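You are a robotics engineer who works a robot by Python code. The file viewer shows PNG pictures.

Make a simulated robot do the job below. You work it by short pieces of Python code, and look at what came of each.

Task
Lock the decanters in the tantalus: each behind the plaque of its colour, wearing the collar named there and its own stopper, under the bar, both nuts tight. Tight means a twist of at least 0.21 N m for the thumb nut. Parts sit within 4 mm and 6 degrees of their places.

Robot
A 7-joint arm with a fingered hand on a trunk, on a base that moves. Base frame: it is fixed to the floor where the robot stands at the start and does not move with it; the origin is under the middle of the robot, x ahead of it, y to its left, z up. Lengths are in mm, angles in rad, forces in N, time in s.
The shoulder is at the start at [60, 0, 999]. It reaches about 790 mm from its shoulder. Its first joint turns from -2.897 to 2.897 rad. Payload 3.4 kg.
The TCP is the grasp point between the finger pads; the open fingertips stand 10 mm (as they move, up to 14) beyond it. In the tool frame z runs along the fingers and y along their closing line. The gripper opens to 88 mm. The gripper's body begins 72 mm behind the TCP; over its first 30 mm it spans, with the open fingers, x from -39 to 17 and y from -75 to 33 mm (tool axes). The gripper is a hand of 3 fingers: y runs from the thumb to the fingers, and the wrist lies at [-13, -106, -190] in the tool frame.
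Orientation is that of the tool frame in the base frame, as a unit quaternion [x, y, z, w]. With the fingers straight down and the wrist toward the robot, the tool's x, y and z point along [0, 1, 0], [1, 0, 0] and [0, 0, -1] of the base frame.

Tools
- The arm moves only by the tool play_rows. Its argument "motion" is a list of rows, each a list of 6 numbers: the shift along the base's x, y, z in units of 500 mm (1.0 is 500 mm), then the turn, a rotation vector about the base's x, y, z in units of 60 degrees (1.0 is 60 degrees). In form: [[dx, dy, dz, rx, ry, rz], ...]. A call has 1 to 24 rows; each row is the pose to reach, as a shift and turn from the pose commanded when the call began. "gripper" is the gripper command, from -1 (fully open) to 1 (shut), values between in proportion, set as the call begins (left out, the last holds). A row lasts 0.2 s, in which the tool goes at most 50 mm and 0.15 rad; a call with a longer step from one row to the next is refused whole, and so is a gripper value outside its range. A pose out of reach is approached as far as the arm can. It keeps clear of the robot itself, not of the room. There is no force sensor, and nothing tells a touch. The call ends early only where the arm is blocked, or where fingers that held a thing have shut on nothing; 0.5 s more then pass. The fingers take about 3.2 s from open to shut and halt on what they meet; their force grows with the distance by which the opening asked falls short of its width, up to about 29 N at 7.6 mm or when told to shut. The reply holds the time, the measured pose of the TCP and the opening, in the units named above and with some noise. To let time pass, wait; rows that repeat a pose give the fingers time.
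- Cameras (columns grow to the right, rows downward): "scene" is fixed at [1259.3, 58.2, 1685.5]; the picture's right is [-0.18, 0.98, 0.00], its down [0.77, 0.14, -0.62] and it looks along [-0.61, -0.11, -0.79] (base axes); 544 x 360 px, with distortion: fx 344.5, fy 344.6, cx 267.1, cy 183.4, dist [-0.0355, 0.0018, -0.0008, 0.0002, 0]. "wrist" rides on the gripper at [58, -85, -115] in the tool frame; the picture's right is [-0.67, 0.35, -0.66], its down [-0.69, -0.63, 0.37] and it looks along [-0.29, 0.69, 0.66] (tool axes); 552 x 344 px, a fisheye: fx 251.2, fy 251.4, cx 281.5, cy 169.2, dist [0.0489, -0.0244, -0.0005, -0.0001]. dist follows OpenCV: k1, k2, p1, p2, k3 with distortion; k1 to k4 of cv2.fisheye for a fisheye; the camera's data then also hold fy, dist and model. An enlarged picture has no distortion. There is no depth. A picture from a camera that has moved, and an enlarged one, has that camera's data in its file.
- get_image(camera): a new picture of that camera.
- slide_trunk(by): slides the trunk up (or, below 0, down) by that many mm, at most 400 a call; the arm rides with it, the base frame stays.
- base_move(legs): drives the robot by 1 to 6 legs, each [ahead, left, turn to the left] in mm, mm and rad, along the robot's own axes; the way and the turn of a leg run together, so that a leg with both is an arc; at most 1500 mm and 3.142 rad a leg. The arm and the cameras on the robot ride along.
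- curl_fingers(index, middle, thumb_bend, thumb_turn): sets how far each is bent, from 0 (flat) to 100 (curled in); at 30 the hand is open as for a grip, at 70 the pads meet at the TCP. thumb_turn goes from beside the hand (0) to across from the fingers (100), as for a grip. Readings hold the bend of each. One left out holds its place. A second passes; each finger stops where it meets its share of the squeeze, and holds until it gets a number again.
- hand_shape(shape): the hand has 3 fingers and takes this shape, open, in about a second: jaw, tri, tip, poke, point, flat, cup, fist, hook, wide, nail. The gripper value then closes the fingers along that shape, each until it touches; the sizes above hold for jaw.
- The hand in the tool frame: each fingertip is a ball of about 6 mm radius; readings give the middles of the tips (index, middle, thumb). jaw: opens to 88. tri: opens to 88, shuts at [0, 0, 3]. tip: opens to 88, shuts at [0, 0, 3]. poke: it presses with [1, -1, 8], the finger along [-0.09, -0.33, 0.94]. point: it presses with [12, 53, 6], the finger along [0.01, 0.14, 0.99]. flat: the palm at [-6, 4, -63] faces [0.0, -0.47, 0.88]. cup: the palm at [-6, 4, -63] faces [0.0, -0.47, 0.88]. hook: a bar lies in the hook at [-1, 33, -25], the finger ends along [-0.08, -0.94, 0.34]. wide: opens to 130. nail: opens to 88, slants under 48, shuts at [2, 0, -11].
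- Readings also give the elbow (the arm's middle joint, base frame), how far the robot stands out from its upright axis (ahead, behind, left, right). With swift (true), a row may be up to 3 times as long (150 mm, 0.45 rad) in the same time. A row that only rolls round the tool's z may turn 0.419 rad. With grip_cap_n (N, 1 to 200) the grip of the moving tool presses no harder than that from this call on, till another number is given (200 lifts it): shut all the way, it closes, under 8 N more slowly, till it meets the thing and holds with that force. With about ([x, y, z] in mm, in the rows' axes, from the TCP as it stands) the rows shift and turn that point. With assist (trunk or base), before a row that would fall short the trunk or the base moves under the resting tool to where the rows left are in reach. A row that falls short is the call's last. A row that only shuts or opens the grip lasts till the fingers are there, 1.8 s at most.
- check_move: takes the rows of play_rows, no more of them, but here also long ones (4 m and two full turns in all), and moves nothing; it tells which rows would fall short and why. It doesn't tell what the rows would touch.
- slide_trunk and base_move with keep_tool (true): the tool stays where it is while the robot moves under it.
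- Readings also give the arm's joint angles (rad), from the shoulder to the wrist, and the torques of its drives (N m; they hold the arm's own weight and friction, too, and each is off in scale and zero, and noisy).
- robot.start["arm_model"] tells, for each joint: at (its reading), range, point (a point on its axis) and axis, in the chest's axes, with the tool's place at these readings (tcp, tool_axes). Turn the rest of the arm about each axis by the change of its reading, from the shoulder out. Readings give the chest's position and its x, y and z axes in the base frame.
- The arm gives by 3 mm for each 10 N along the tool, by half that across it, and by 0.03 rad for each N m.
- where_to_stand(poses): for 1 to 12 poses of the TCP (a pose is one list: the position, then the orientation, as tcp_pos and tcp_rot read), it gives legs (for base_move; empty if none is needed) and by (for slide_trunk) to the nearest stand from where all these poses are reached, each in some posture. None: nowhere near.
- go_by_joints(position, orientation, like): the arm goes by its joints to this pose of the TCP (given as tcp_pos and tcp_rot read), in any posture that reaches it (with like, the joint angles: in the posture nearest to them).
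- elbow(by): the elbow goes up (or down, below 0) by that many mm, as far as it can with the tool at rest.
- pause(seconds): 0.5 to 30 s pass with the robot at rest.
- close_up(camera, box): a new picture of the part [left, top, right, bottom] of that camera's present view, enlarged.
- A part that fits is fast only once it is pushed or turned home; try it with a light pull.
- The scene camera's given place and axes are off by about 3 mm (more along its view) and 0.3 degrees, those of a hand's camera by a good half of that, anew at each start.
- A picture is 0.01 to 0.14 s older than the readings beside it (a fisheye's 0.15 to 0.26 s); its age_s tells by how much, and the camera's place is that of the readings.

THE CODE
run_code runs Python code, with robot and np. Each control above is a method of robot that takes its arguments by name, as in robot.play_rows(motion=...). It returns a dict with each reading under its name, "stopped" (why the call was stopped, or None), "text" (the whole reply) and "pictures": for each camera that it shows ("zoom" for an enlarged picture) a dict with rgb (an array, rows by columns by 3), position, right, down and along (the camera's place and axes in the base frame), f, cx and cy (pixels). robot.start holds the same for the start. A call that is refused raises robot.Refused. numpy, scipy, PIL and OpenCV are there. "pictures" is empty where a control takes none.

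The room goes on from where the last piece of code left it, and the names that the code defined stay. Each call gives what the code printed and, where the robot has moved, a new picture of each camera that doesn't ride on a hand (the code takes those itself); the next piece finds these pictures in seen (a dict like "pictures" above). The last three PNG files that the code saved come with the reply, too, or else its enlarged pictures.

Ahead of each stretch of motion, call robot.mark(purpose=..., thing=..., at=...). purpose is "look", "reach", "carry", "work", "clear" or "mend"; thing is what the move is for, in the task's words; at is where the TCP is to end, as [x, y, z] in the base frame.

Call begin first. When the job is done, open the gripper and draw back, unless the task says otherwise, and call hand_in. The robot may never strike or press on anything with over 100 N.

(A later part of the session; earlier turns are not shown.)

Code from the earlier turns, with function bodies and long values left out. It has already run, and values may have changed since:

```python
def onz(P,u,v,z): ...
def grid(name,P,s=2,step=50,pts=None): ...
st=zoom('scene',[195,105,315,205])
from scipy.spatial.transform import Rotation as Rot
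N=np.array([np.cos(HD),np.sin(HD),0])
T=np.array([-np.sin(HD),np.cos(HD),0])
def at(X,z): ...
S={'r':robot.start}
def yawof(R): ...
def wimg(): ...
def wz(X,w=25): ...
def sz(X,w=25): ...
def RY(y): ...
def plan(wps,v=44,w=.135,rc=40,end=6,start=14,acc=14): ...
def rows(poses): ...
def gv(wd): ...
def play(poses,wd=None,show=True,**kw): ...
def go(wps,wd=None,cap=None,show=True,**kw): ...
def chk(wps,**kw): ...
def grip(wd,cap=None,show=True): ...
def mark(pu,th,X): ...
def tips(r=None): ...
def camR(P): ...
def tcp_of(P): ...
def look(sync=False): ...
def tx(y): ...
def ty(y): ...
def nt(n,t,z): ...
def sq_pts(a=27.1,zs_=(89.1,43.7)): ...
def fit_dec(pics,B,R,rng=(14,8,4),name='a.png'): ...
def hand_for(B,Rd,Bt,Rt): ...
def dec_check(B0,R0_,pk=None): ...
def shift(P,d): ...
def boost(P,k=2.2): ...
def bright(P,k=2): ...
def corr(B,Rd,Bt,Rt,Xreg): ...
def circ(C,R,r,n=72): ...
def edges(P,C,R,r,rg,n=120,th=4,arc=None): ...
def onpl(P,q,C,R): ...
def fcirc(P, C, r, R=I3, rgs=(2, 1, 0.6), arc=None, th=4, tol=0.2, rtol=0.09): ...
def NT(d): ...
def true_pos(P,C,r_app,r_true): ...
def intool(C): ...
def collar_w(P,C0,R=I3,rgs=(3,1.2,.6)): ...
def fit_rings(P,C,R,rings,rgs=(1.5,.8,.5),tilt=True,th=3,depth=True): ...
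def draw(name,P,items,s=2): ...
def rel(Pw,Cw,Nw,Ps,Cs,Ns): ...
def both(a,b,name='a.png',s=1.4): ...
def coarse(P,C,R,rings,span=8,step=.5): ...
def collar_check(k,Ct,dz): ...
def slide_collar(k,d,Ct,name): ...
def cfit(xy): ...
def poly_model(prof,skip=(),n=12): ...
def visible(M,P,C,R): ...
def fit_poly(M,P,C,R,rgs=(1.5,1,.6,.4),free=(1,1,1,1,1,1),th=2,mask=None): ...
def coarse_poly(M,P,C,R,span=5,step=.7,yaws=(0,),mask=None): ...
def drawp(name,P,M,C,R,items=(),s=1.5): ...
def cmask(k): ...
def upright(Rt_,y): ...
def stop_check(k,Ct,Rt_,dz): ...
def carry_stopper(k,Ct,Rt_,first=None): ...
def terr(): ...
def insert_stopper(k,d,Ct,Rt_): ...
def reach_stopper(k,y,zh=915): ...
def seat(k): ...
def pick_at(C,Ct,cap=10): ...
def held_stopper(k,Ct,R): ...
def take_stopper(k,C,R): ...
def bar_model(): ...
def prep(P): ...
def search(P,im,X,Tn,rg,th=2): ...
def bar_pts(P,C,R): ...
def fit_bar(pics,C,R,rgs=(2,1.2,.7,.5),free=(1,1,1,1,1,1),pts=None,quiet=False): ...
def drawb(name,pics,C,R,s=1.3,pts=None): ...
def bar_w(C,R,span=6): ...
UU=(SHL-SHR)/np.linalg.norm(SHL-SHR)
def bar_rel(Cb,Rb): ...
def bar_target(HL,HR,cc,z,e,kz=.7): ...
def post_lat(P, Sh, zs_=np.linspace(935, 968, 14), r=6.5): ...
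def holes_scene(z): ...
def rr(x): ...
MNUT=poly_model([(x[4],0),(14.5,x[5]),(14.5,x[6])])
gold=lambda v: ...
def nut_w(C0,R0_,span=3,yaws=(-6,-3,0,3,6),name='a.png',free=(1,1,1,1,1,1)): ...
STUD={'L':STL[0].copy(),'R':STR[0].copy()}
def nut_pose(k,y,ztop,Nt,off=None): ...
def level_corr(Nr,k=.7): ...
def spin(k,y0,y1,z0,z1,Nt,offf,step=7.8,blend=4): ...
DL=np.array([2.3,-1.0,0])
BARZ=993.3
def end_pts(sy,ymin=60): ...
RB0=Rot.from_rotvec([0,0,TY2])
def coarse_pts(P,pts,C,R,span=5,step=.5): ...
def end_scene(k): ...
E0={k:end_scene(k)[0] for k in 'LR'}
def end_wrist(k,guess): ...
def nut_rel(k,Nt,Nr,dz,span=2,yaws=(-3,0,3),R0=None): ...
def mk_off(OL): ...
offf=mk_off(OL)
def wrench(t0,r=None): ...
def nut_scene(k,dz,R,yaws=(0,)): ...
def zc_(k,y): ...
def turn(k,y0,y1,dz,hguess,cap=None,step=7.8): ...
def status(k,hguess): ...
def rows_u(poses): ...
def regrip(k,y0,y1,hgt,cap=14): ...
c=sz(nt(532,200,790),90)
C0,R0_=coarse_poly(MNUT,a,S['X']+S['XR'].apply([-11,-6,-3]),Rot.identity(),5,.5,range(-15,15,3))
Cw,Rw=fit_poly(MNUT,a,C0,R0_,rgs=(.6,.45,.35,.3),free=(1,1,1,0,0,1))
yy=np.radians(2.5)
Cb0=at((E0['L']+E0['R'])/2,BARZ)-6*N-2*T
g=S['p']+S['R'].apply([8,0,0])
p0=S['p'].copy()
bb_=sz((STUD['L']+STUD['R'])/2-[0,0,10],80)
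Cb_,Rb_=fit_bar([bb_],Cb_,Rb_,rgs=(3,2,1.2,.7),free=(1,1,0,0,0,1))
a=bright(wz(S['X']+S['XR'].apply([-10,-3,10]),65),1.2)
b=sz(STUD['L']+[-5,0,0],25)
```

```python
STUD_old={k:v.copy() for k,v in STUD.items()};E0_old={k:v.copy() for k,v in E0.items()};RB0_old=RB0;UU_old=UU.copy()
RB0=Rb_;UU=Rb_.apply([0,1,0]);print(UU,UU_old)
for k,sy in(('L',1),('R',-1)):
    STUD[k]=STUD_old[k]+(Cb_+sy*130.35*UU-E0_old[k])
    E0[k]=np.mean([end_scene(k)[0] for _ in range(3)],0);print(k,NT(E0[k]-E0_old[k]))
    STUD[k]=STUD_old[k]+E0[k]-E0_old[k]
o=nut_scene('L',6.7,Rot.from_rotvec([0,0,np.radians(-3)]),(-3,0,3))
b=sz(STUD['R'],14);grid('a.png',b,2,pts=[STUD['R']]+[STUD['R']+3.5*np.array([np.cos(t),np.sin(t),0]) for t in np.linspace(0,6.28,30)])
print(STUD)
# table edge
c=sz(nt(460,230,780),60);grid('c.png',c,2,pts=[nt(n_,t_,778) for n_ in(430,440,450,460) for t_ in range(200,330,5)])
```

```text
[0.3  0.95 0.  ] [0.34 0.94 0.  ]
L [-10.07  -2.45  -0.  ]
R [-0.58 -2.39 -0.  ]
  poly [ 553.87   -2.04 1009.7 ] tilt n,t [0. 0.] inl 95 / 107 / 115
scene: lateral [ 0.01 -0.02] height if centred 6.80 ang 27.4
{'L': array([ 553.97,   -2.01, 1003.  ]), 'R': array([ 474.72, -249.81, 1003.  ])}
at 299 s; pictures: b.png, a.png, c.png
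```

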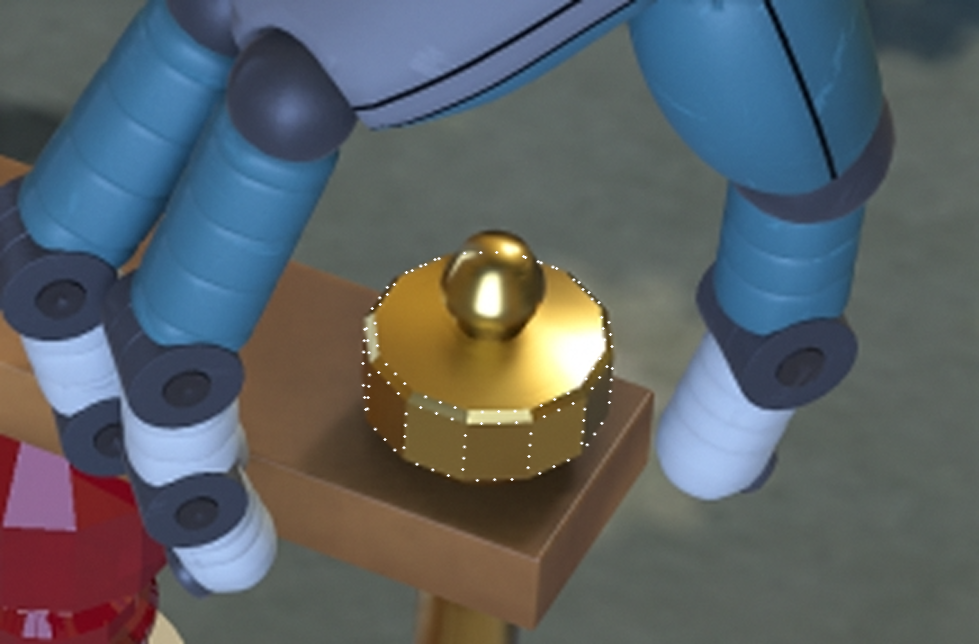

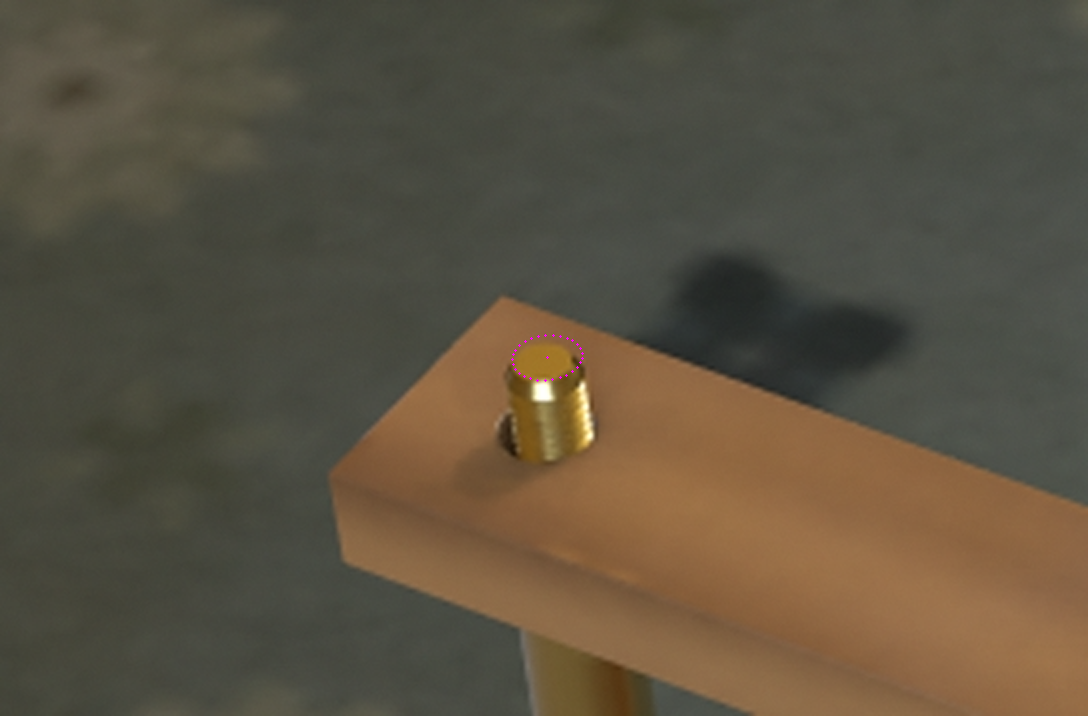

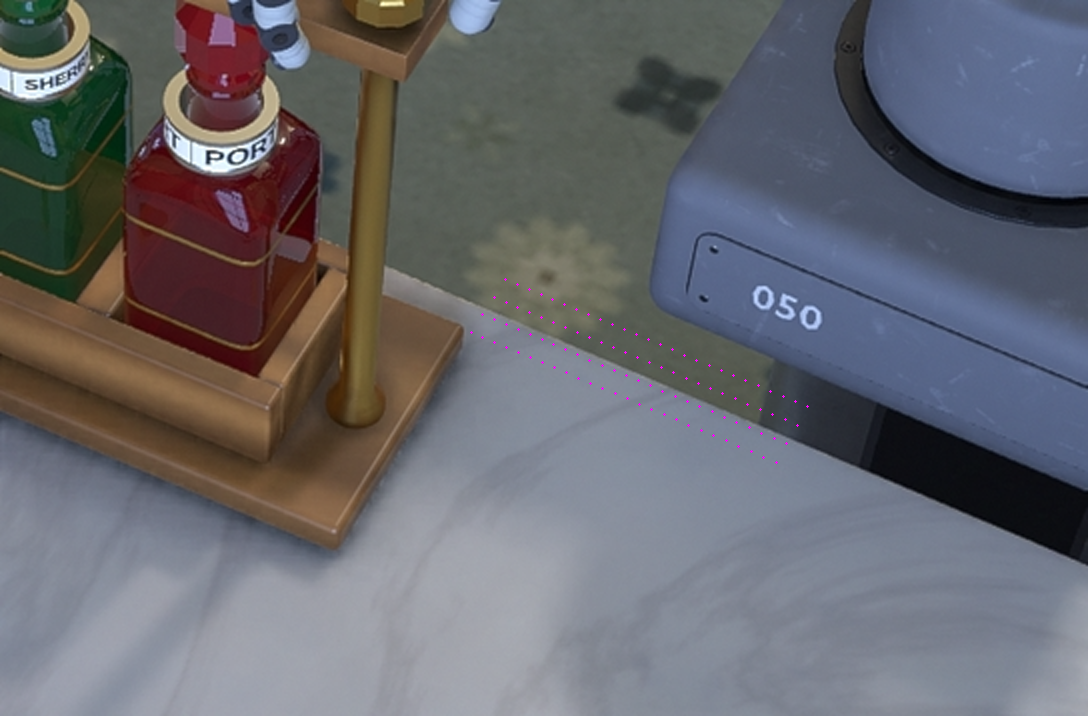

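```python
Rw=Rot.from_rotvec([0,0,np.radians(27.4)]);Nt=np.array([2.4,-2.4,-2.5])
def npose(k,y,h): R=RY(y);return STUD[k]+offf(y)+[0,0,h]-R.apply(Nt),R
g,Rg_=npose('L',-18,6.9);mark('reach','left thumb nut',g)
p0=S['p'].copy();ps=[]
for f,fy in zip((.15,.45,.72,.9,1,1,1,1),(.03,.14,.29,.45,.61,.77,.92,1)):
    y=-69+51*fy;X,R=npose('L',y,6.9);ps.append((p0+(X-p0)*f,R))
play(ps)
def close_on(k,hgt,cap,n=6):
    look();e=terr();a=bright(wz(S['X']+S['XR'].apply([0,0,4]),55),1.2)
    C0,R0_=coarse_poly(MNUT,a,S['X']+S['XR'].apply(Nt),Rw,4,.5);C,R=fit_poly(MNUT,a,C0,R0_,rgs=(.6,.45,.35,.3),free=(1,1,1,0,0,1));print('before closing',intool(C))
    d=C-(S['X']+S['XR'].apply(Nt))+.6*e;print(d);assert np.linalg.norm(d)<5
    r=play([(S['p']+d*.8,S['R'])]*n,0,grip_cap_n=cap)
    return status(k,hgt)
def avg(n=12):
    rs=[robot.get_image(camera='wrist') for _ in range(n)]
    tq=np.mean([r['joint torques'] for r in rs],0);ft=np.mean([r['fingertips'] for r in rs],0)
    rv=np.mean([(Rot.from_quat(r['tcp_rot'])*S['R'].inv()).as_rotvec(degrees=True) for r in rs],0);dp=np.mean([r['tcp_pos'] for r in rs],0)-S['p']
    print('tq',tq,'sd',np.std([r['joint torques'] for r in rs],0)[4:],'rot lag',rv,'dp',dp,'tips',ft.round(1).tolist(),'w %.1f'%np.mean([r['width'] for r in rs]));return tq
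try: tq_free=avg()
except Exception as ex: print('avg',repr(ex))
Cw,Rw,o=close_on('L',6.8,200,8)
print(S['r']['joint torques'],S['r']['fingertips'])
```

```text
cmd [ 553.43   -7.44 1009.78] t 301.5 stop None tcp [552.9, -8.6, 1011.4] yaw -18.0 zax [0.003, -0.0] w 45.3 q [1.079, -0.469, 0.11, 2.299, 0.695, 1.037, -1.281] chest [327.4, 247.5, 999.0]
avg KeyError('joint torques')
cam tcp [ 552.65   -7.8  1010.5 ] yaw -18.01 zax [0.0022, -0.0007] | cam-cmd [-0.78 -0.37  0.73] read-cam [ 0.25 -0.8   0.9 ]
track err [-0.35 -0.91  0.77]
  poly [ 551.78   -3.67 1012.66] tilt n,t [0. 0.] inl 109 / 109 / 111
before closing [ 3.67 -2.11 -2.16]
[0.29 0.67 0.12]
cmd [ 553.67   -6.91 1009.87] t 304.9 stop None tcp [553.9, -5.5, 1011.6] yaw -18.0 zax [0.004, 0.001] w 16.2 q [1.079, -0.473, 0.11, 2.299, 0.695, 1.04, -1.278] chest [327.5, 247.7, 999.0]
cam tcp [ 553.01   -7.12 1010.66] yaw -18.16 zax [0.0036, -0.0003] | cam-cmd [-0.66 -0.21  0.79] read-cam [0.89 1.62 0.94]
track err [-0.4   0.77  0.85]
  poly [ 551.35   -4.23 1012.97] tilt n,t [ 0.29 -0.18] inl 80 / 89 / 108
nut in tool [ 2.23 -2.47 -2.32] ang -2.1 rel hand 16.0
  poly [ 554.11   -2.01 1009.8 ] tilt n,t [ 0.29 -0.19] inl 50 / 61 / 115
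scene: lateral [ 0.01 -0.01] height if centred 6.66 ang 27.3
bar end moved [0.29 0.02 0.  ]
[-0.4, -1.77, -0.51, -4.22, 0.43, -0.32, 0.04] [[8.9, 14.2, 4.1], [-9.9, 14.0, 3.5], [0.8, -17.8, 2.0]]
at 305 s; pictures: scene, a.png, b.png
```

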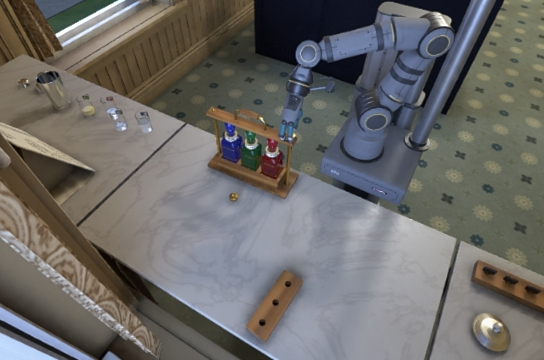

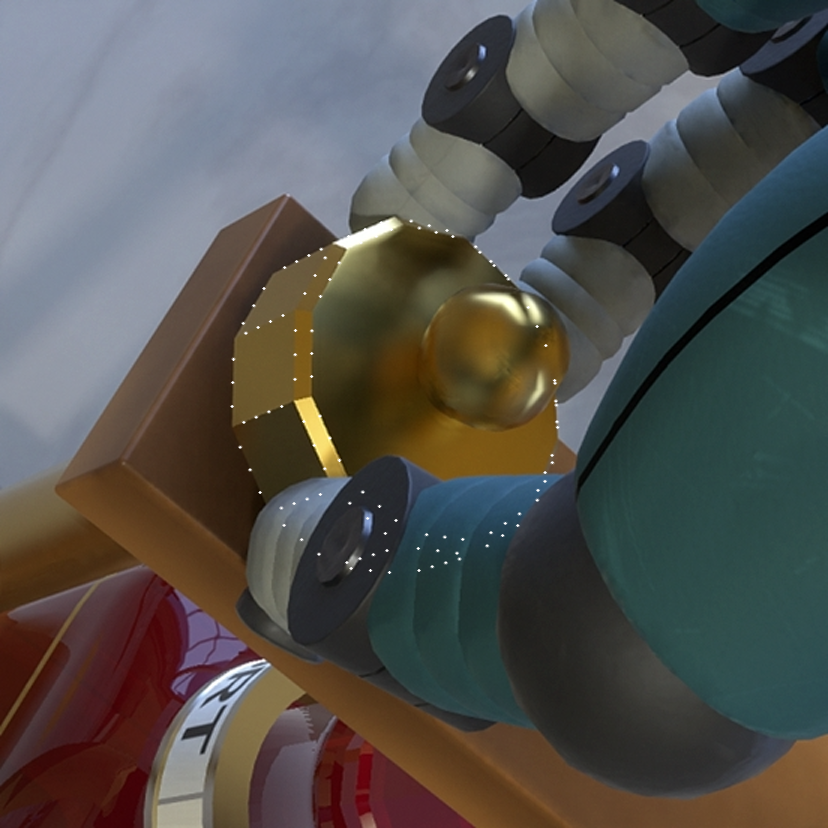

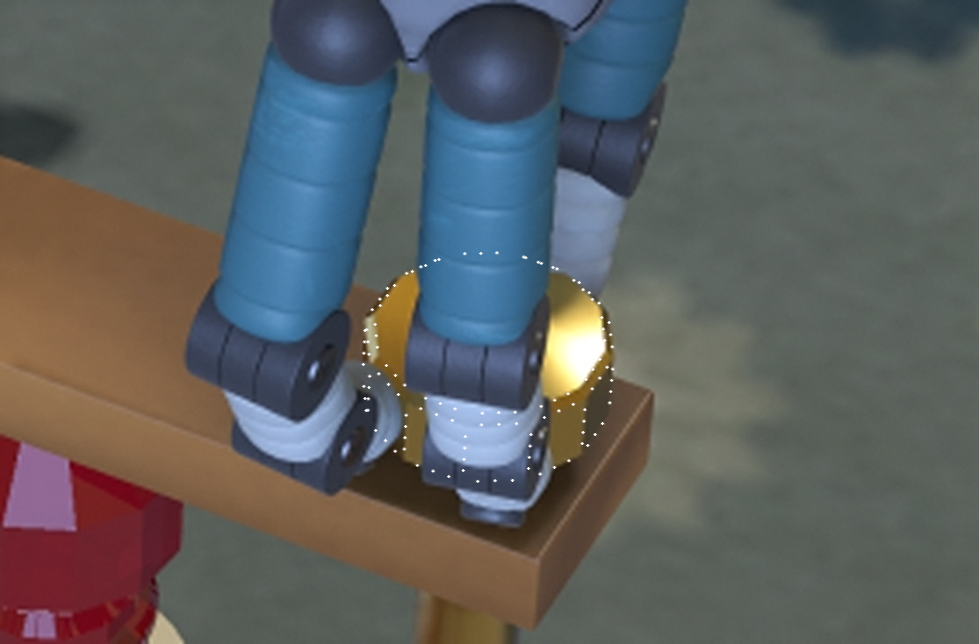

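```python
tq0=np.array(S['r']['joint torques'])
def twist(k,y0,y1,h,n=None):
    # pure turn about the nut's axis as now held
    n=n or int(np.ceil(abs(y1-y0)/2.5));c=S['p']+S['R'].apply(Nt-DL)
    ps=[(c-RY(y).apply(Nt-DL),RY(y)) for y in np.linspace(y0,y1,n+1)[1:]]
    play(ps);r=S['r'];print(r['joint torques'],r['fingertips'],r['bend'],'wrench',wrench(tq0))
    return status(k,h)
mark('work','left thumb nut',S['p'])
Cw,Rw,o=twist('L',-18,-28,6.7)
```

```text
cmd [ 553.56   -7.12 1009.87] t 306.4 stop None tcp [554.4, -5.5, 1010.8] yaw -27.6 zax [0.007, -0.003] w 15.6 q [1.14, -0.546, 0.187, 2.347, 0.696, 0.967, -1.119] chest [327.2, 247.2, 1000.6]
[0.59, -0.67, -1.52, -3.68, 0.04, -0.91, 0.08] [[7.8, 12.8, 3.7], [-9.2, 13.6, 3.5], [-3.2, -18.0, 2.1]] [64.0, 63.0, 60.0, 100.0] wrench [ 1.18  2.76  2.64 -0.01  0.02  0.19]
cam tcp [ 553.59   -5.05 1009.51] yaw -27.63 zax [0.0071, -0.0008] | cam-cmd [ 0.03  2.07 -0.36] read-cam [ 0.81 -0.45  1.29]
track err [-0.15  1.97 -0.09]
  poly [ 551.65   -3.27 1012.06] tilt n,t [ 0.17 -0.23] inl 86 / 98 / 118
nut in tool [ 0.69 -2.52 -2.57] ang -2.8 rel hand 24.8
  poly [ 554.02   -2.03 1009.7 ] tilt n,t [ 0.17 -0.23] inl 42 / 45 / 115
scene: lateral [ 0.01 -0.02] height if centred 6.65 ang 27.2
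bar end moved [0.19 0.01 0.  ]
at 306 s; pictures: scene, a.png, b.png
```

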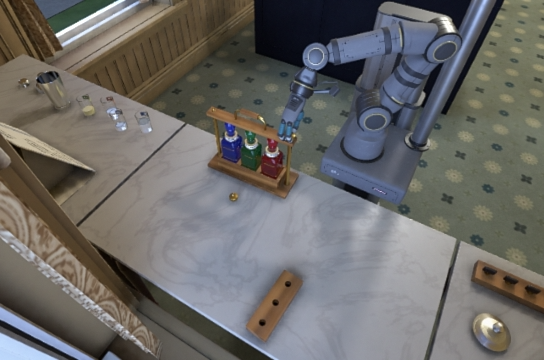

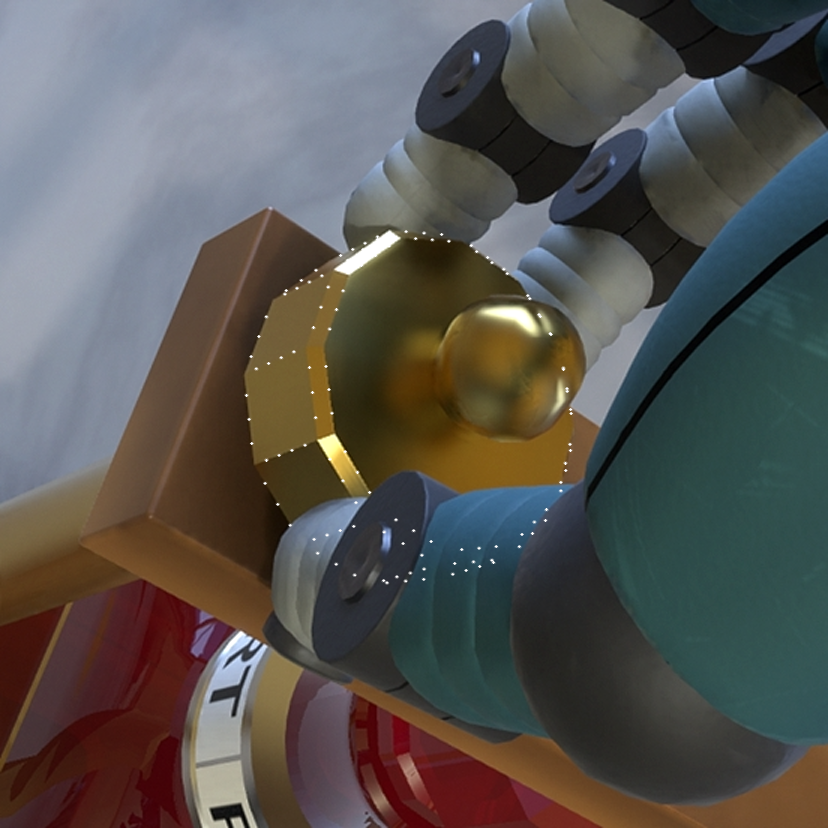

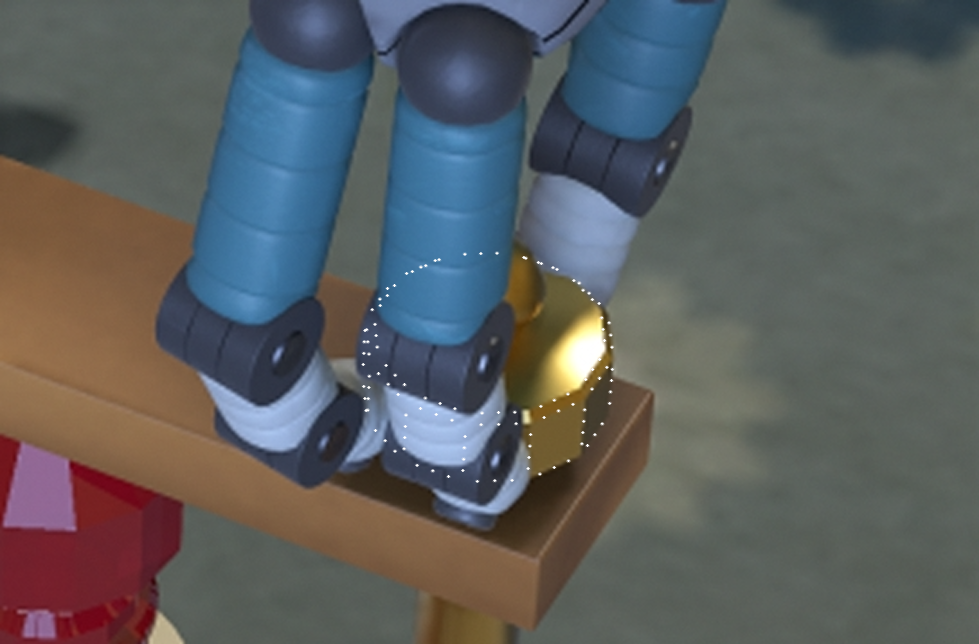

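```python
def twist(k,y0,y1,h,sh=(0,0,0),n=None):
    n=n or int(np.ceil(abs(y1-y0)/2.5));c=S['p']+S['R'].apply(Nt-DL);sh=S['R'].apply(sh)
    ps=[(c-RY(y).apply(Nt-DL)+sh*(y-y0)/(y1-y0),RY(y)) for y in np.linspace(y0,y1,n+1)[1:]]
    play(ps);r=S['r'];print(r['joint torques'],r['fingertips'],r['bend'],'wrench',wrench(tq0))
    return status(k,h)
Cw,Rw,o=twist('L',-28,-37,6.7,sh=(1.2,0,0))
```

```text
cmd [ 553.99   -6.24 1009.87] t 307.6 stop None tcp [554.8, -5.3, 1010.8] yaw -35.9 zax [0.005, -0.002] w 15.4 q [1.178, -0.607, 0.25, 2.379, 0.675, 0.911, -0.951] chest [327.1, 247.1, 1000.6]
[0.49, -0.16, -1.19, -3.33, 0.07, -0.71, 0.25] [[6.7, 13.7, 3.0], [-9.2, 13.6, 3.5], [-3.2, -18.0, 2.1]] [64.0, 62.0, 60.0, 100.0] wrench [ 0.9   1.93  3.12 -0.02  0.    0.35]
cam tcp [ 554.24   -5.73 1011.25] yaw -36.03 zax [0.0061, -0.0024] | cam-cmd [0.26 0.51 1.38] read-cam [ 0.56  0.43 -0.45]
track err [0.26 1.02 0.61]
  poly [ 552.38   -4.19 1013.67] tilt n,t [-0.23  0.05] inl 83 / 99 / 118
nut in tool [ 0.15 -2.39 -2.43] ang -8.8 rel hand 27.3
  poly [ 553.91   -1.98 1009.7 ] tilt n,t [-0.23  0.05] inl 44 / 48 / 115
scene: lateral [-0.01  0.03] height if centred 6.75 ang 20.7
bar end moved [0.05 0.01 0.  ]
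at 308 s; pictures: scene, a.png, b.png
```

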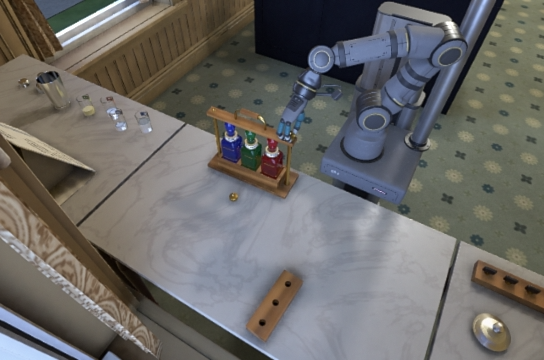

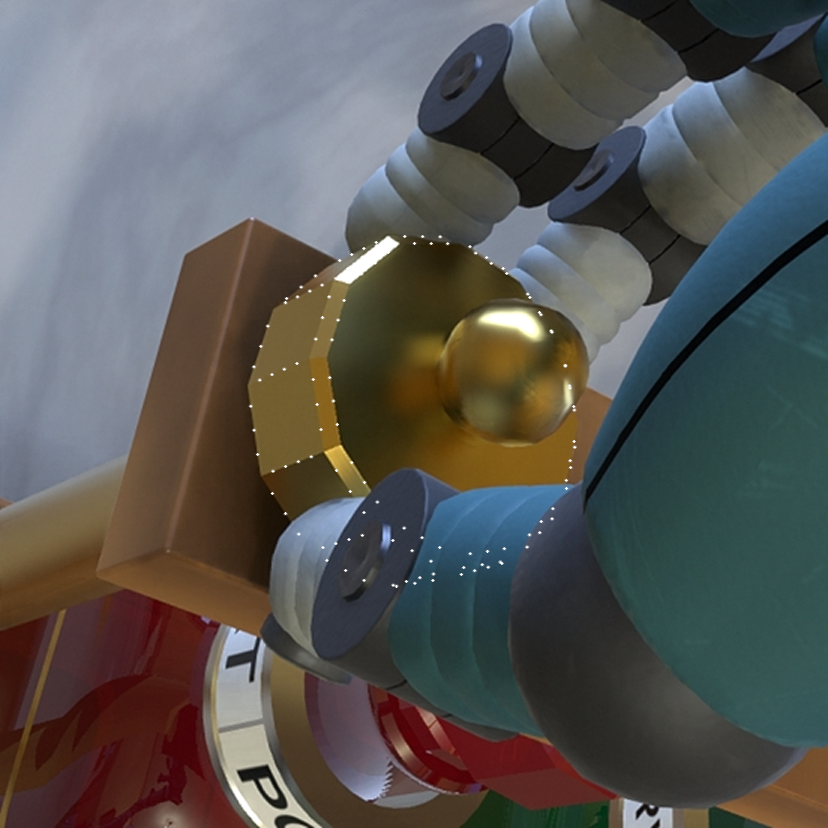

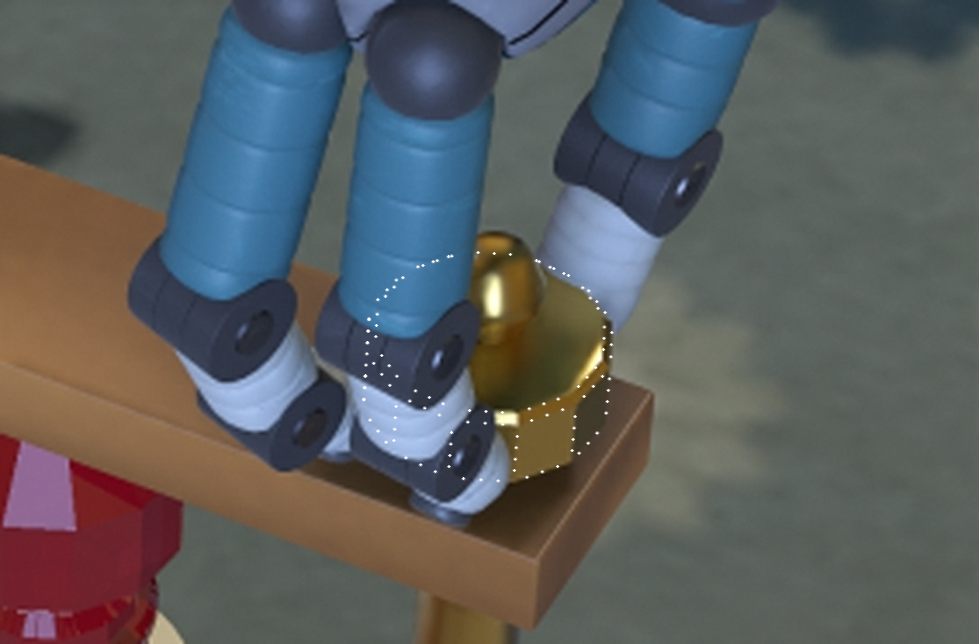

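```python
Cw,Rw,o=twist('L',-37,-43,6.7,sh=(.3,0,0))
```

```text
cmd [ 554.07   -6.11 1009.87] t 308.8 stop None tcp [554.9, -5.7, 1011.1] yaw -42.1 zax [0.006, 0.001] w 15.3 q [1.244, -0.653, 0.323, 2.391, 0.675, 0.894, -0.841] chest [327.1, 246.9, 1000.3]
[-0.08, -0.43, -2.26, -3.98, 0.38, -0.85, 0.3] [[6.7, 13.7, 3.0], [-9.2, 13.6, 3.5], [-1.7, -19.5, 2.5]] [64.0, 62.0, 60.0, 100.0] wrench [ 0.3   2.24  1.33 -0.02  0.03  0.38]
cam tcp [ 552.4    -6.19 1010.1 ] yaw -42.15 zax [0.0026, 0.0015] | cam-cmd [-1.67 -0.08  0.23] read-cam [2.5  0.49 1.  ]
track err [-0.26  0.24  0.33]
  poly [ 550.82   -4.38 1012.04] tilt n,t [0.28 0.  ] inl 84 / 100 / 118
nut in tool [ 0.29 -2.38 -1.94] ang -14.4 rel hand 27.8
  poly [ 553.91   -1.97 1009.7 ] tilt n,t [ 0.28 -0.  ] inl 41 / 56 / 115
scene: lateral [-0.02  0.04] height if centred 6.75 ang 14.6
bar end moved [ 0.05 -0.    0.  ]
at 309 s; pictures: scene, a.png, b.png
```

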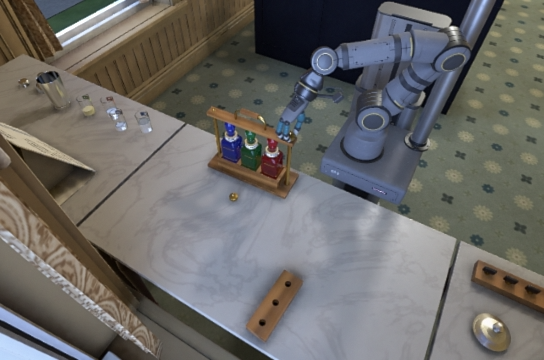

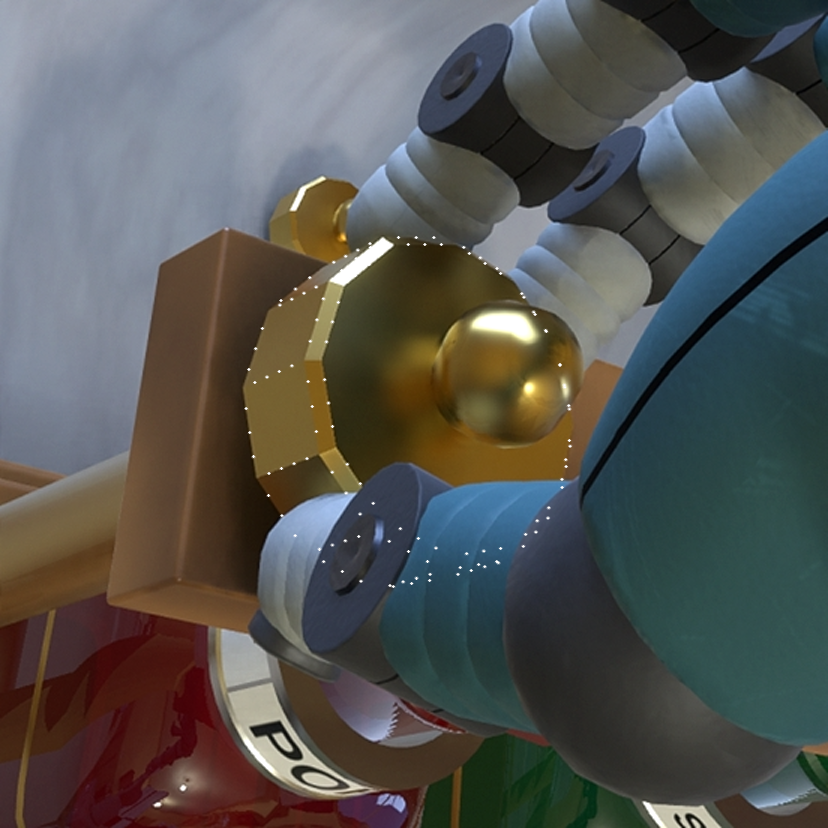

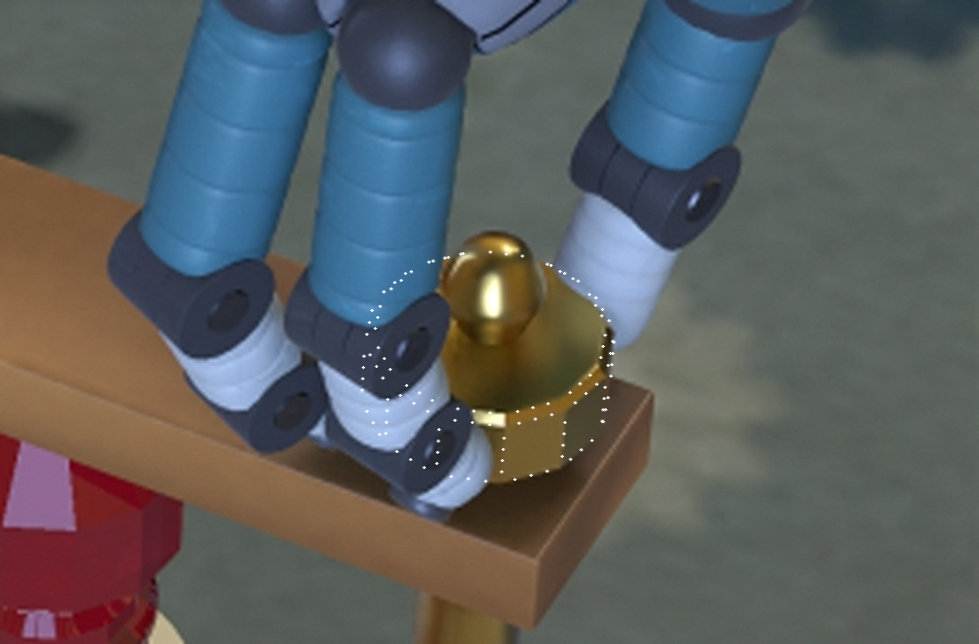

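```python
Cw,Rw,o=twist('L',-43,-50,6.7,sh=(.2,0,0))
```

```text
!! [ 554.07   -6.07 1009.87] time: 310.5
tcp_pos: [557.6, -9.5, 1009.6]
tcp_rot: [0.939, 0.344, -0.001, 0.001]
width: 1.8
shape: jaw
bend: [75.0, 73.0, 82.0, 94.0]
fingertips: [[3.8, -5.0, -2.0], [-8.0, -0.5, 0.2], [13.9, 14.3, -9.5]]
joint angles: [1.297, -0.696, 0.4, 2.398, 0.649, 0.859, -0.677]
joint torques: [-0.52, -0.17, -2.11, -2.54, -0.29, 0.41, -0.03]
elbow: [409.6, 365.7, 1219.7]
joints allow a turn about the tool's z of: [3.316, -2.967]
trunk travel left (down, up): [-472.0, 118.0]
robot x, y, heading: [328.8, 246.9, -0.346]
stands out: [337.0, 265.0, 280.0, 275.0]
chest position: [328.0, 245.3, 999.0]
chest axes: [[0.9415, -0.3369, 0.0], [0.3369, 0.9415, -0.0003], [0.0001, 0.0003, 1.0]]
stopped in row 3: the held thing left the tool; the commanded pose is now the measured one
Traceback (most recent call last):
  File "code125", line 1, in <module>
    Cw,Rw,o=twist('L',-43,-50,6.7,sh=(.2,0,0))
            ~~~~~^^^^^^^^^^^^^^^^^^^^^^^^^^^^^
  File "code123", line 4, in twist
    play(ps);r=S['r'];print(r['joint torques'],r['fingertips'],r['bend'],'wrench',wrench(tq0))
    ~~~~^^^^
  File "code13", line 32, in play
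    print('!!',S['p'],r['text']);raise RuntimeError('short')
                                 ^^^^^^^^^^^^^^^^^^^^^^^^^^^
RuntimeError: short
at 310 s; pictures: scene
```

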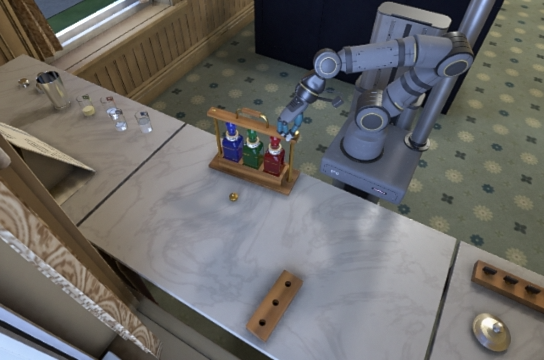

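```python
a=robot.close_up(camera='scene',box=[195,95,315,215])['pictures']['zoom'];grid('a.png',a,2)
w=robot.get_image(camera='wrist')['pictures']['wrist'];grid('b.png',w,2)
b=sz(STUD['L']+[-5,0,0],30);grid('c.png',b,2,pts=[STUD['L']+[0,0,6.7]])
print(S['p'],yawof(S['R']))
```

```text
[ 554.07   -6.07 1009.87] -49.99999999999999
at 310 s; pictures: a.png, b.png, c.png
```

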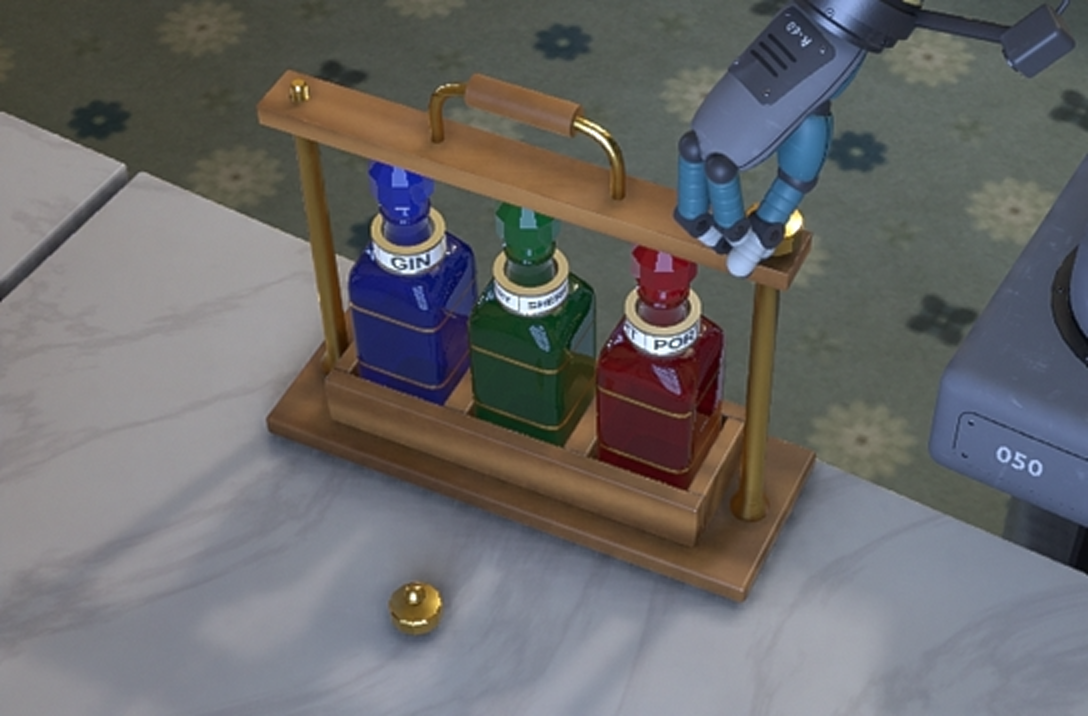

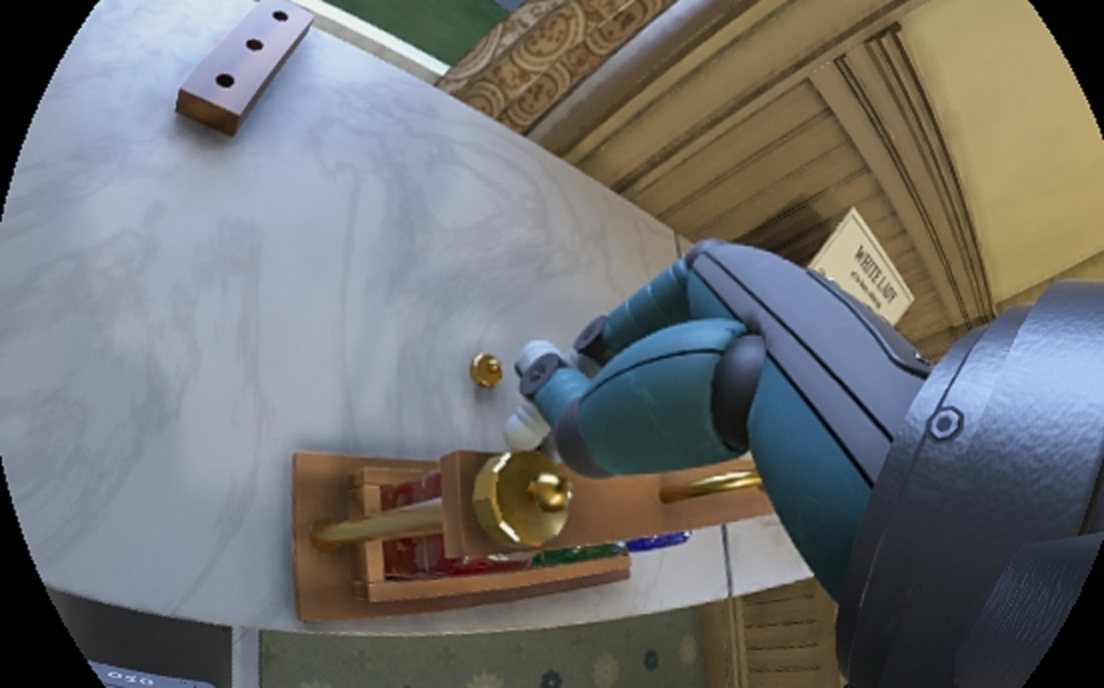

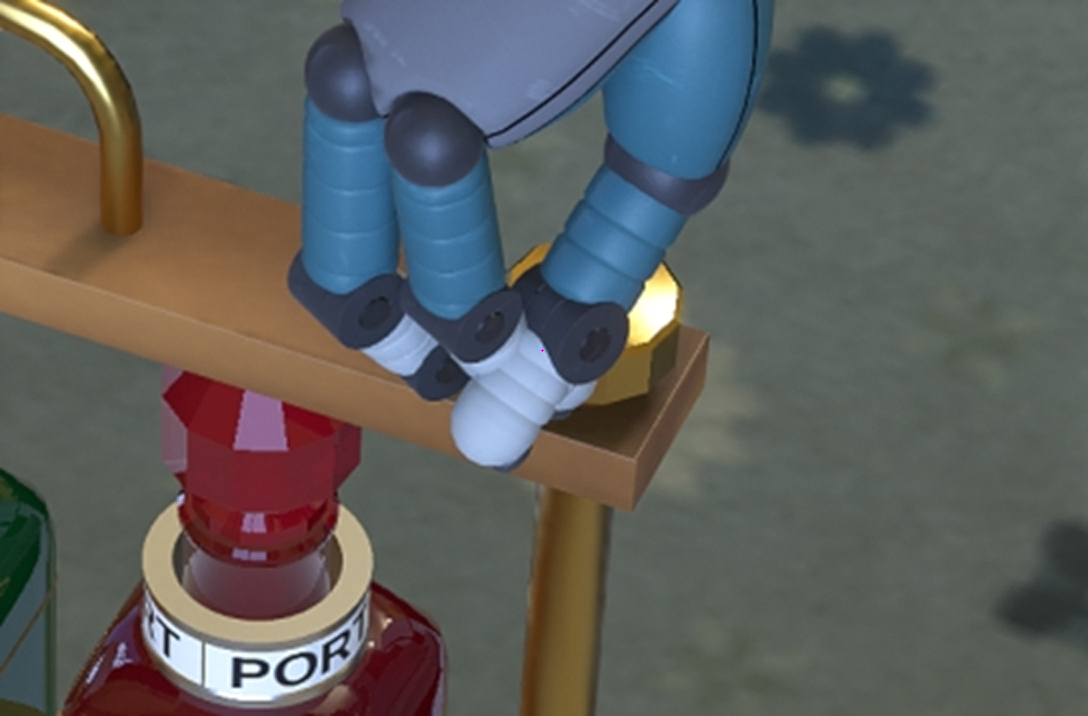

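```python
look();r=S['r'];S['p']=(np.array(r['tcp_pos'])+S['X'])/2;S['R']=Rot.from_quat(np.array([Rot.from_quat(r['tcp_rot']).as_quat(),S['XR'].as_quat()])).mean();print(S['p'],yawof(S['R']))
def relocate(Cg,yaw_add):
    global RB0,UU,Cb_,Rb_
    bb_=sz((STUD['L']+STUD['R'])/2-[0,0,10],80)
    Cb_,Rb_=fit_bar([bb_],Cg,Rot.from_rotvec([0,0,np.radians(yaw_add)])*RB0,rgs=(3,2,1.2,.7),free=(1,1,0,0,0,1));print('bar centre',NT(Cb_));drawb('c.png',[bb_],Cb_,Rb_,2)
    RB0=Rb_;UU=Rb_.apply([0,1,0])
    for k,sy in(('L',1),('R',-1)):
        STUD[k]=STUD_old[k]+(Cb_+sy*130.35*UU-E0_old[k])
        E0[k]=np.mean([end_scene(k)[0] for _ in range(3)],0);print(k,'from start',NT(E0[k]-E0_old[k]))
        STUD[k]=STUD_old[k]+E0[k]-E0_old[k]
print(NT(onz(b,637/2-.25,458/2-.25,BARZ)))
relocate(Cb_-7*N+2.5*T,2.8)
o=nut_scene('L',6.7,Rot.from_rotvec([0,0,np.radians(15)]),range(-15,15,3))
a=bright(wz(S['X']+S['XR'].apply([-12,-15,4]),55),1.2)
C0,R0_=coarse_poly(MNUT,a,STUD['L']+[-2,-2.5,9.7],Rot.identity(),5,.5,range(0,30,3));Cw,Rw=fit_poly(MNUT,a,C0,R0_,rgs=(.6,.45,.35,.3));print(intool(Cw),Rw.as_rotvec(degrees=True));drawp('a.png',a,MNUT,Cw,Rw,s=1.5)
```

```text
cam tcp [ 555.22   -8.38 1009.49] yaw -49.83 zax [0.0011, -0.0037] | cam-cmd [ 1.15 -2.31 -0.38] read-cam [ 2.38 -1.12  0.11]
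[ 556.41   -8.94 1009.54] -49.79372031291328
[521.2  200.51 993.3 ]
  bar [ 508.27 -123.62  993.3 ] yaw -14.35 left end up 0.00 far side up -0.00 inl 100 / 135
bar centre [520.34  53.59 993.3 ]
L from start [-25.3   -1.44  -0.  ]
R from start [-1.01 -0.39 -0.  ]
  poly [ 539.97    4.07 1009.7 ] tilt n,t [0. 0.] inl 54 / 64 / 115
scene: lateral [-0.01  0.03] height if centred 6.67 ang 17.3
  poly [ 537.76    2.59 1011.45] tilt n,t [ 0.03 -0.  ] inl 101 / 106 / 111
[ -6.27 -19.64  -2.02] [ 0.02  0.03 17.35]
at 310 s; pictures: c.png, b.png, a.png
```

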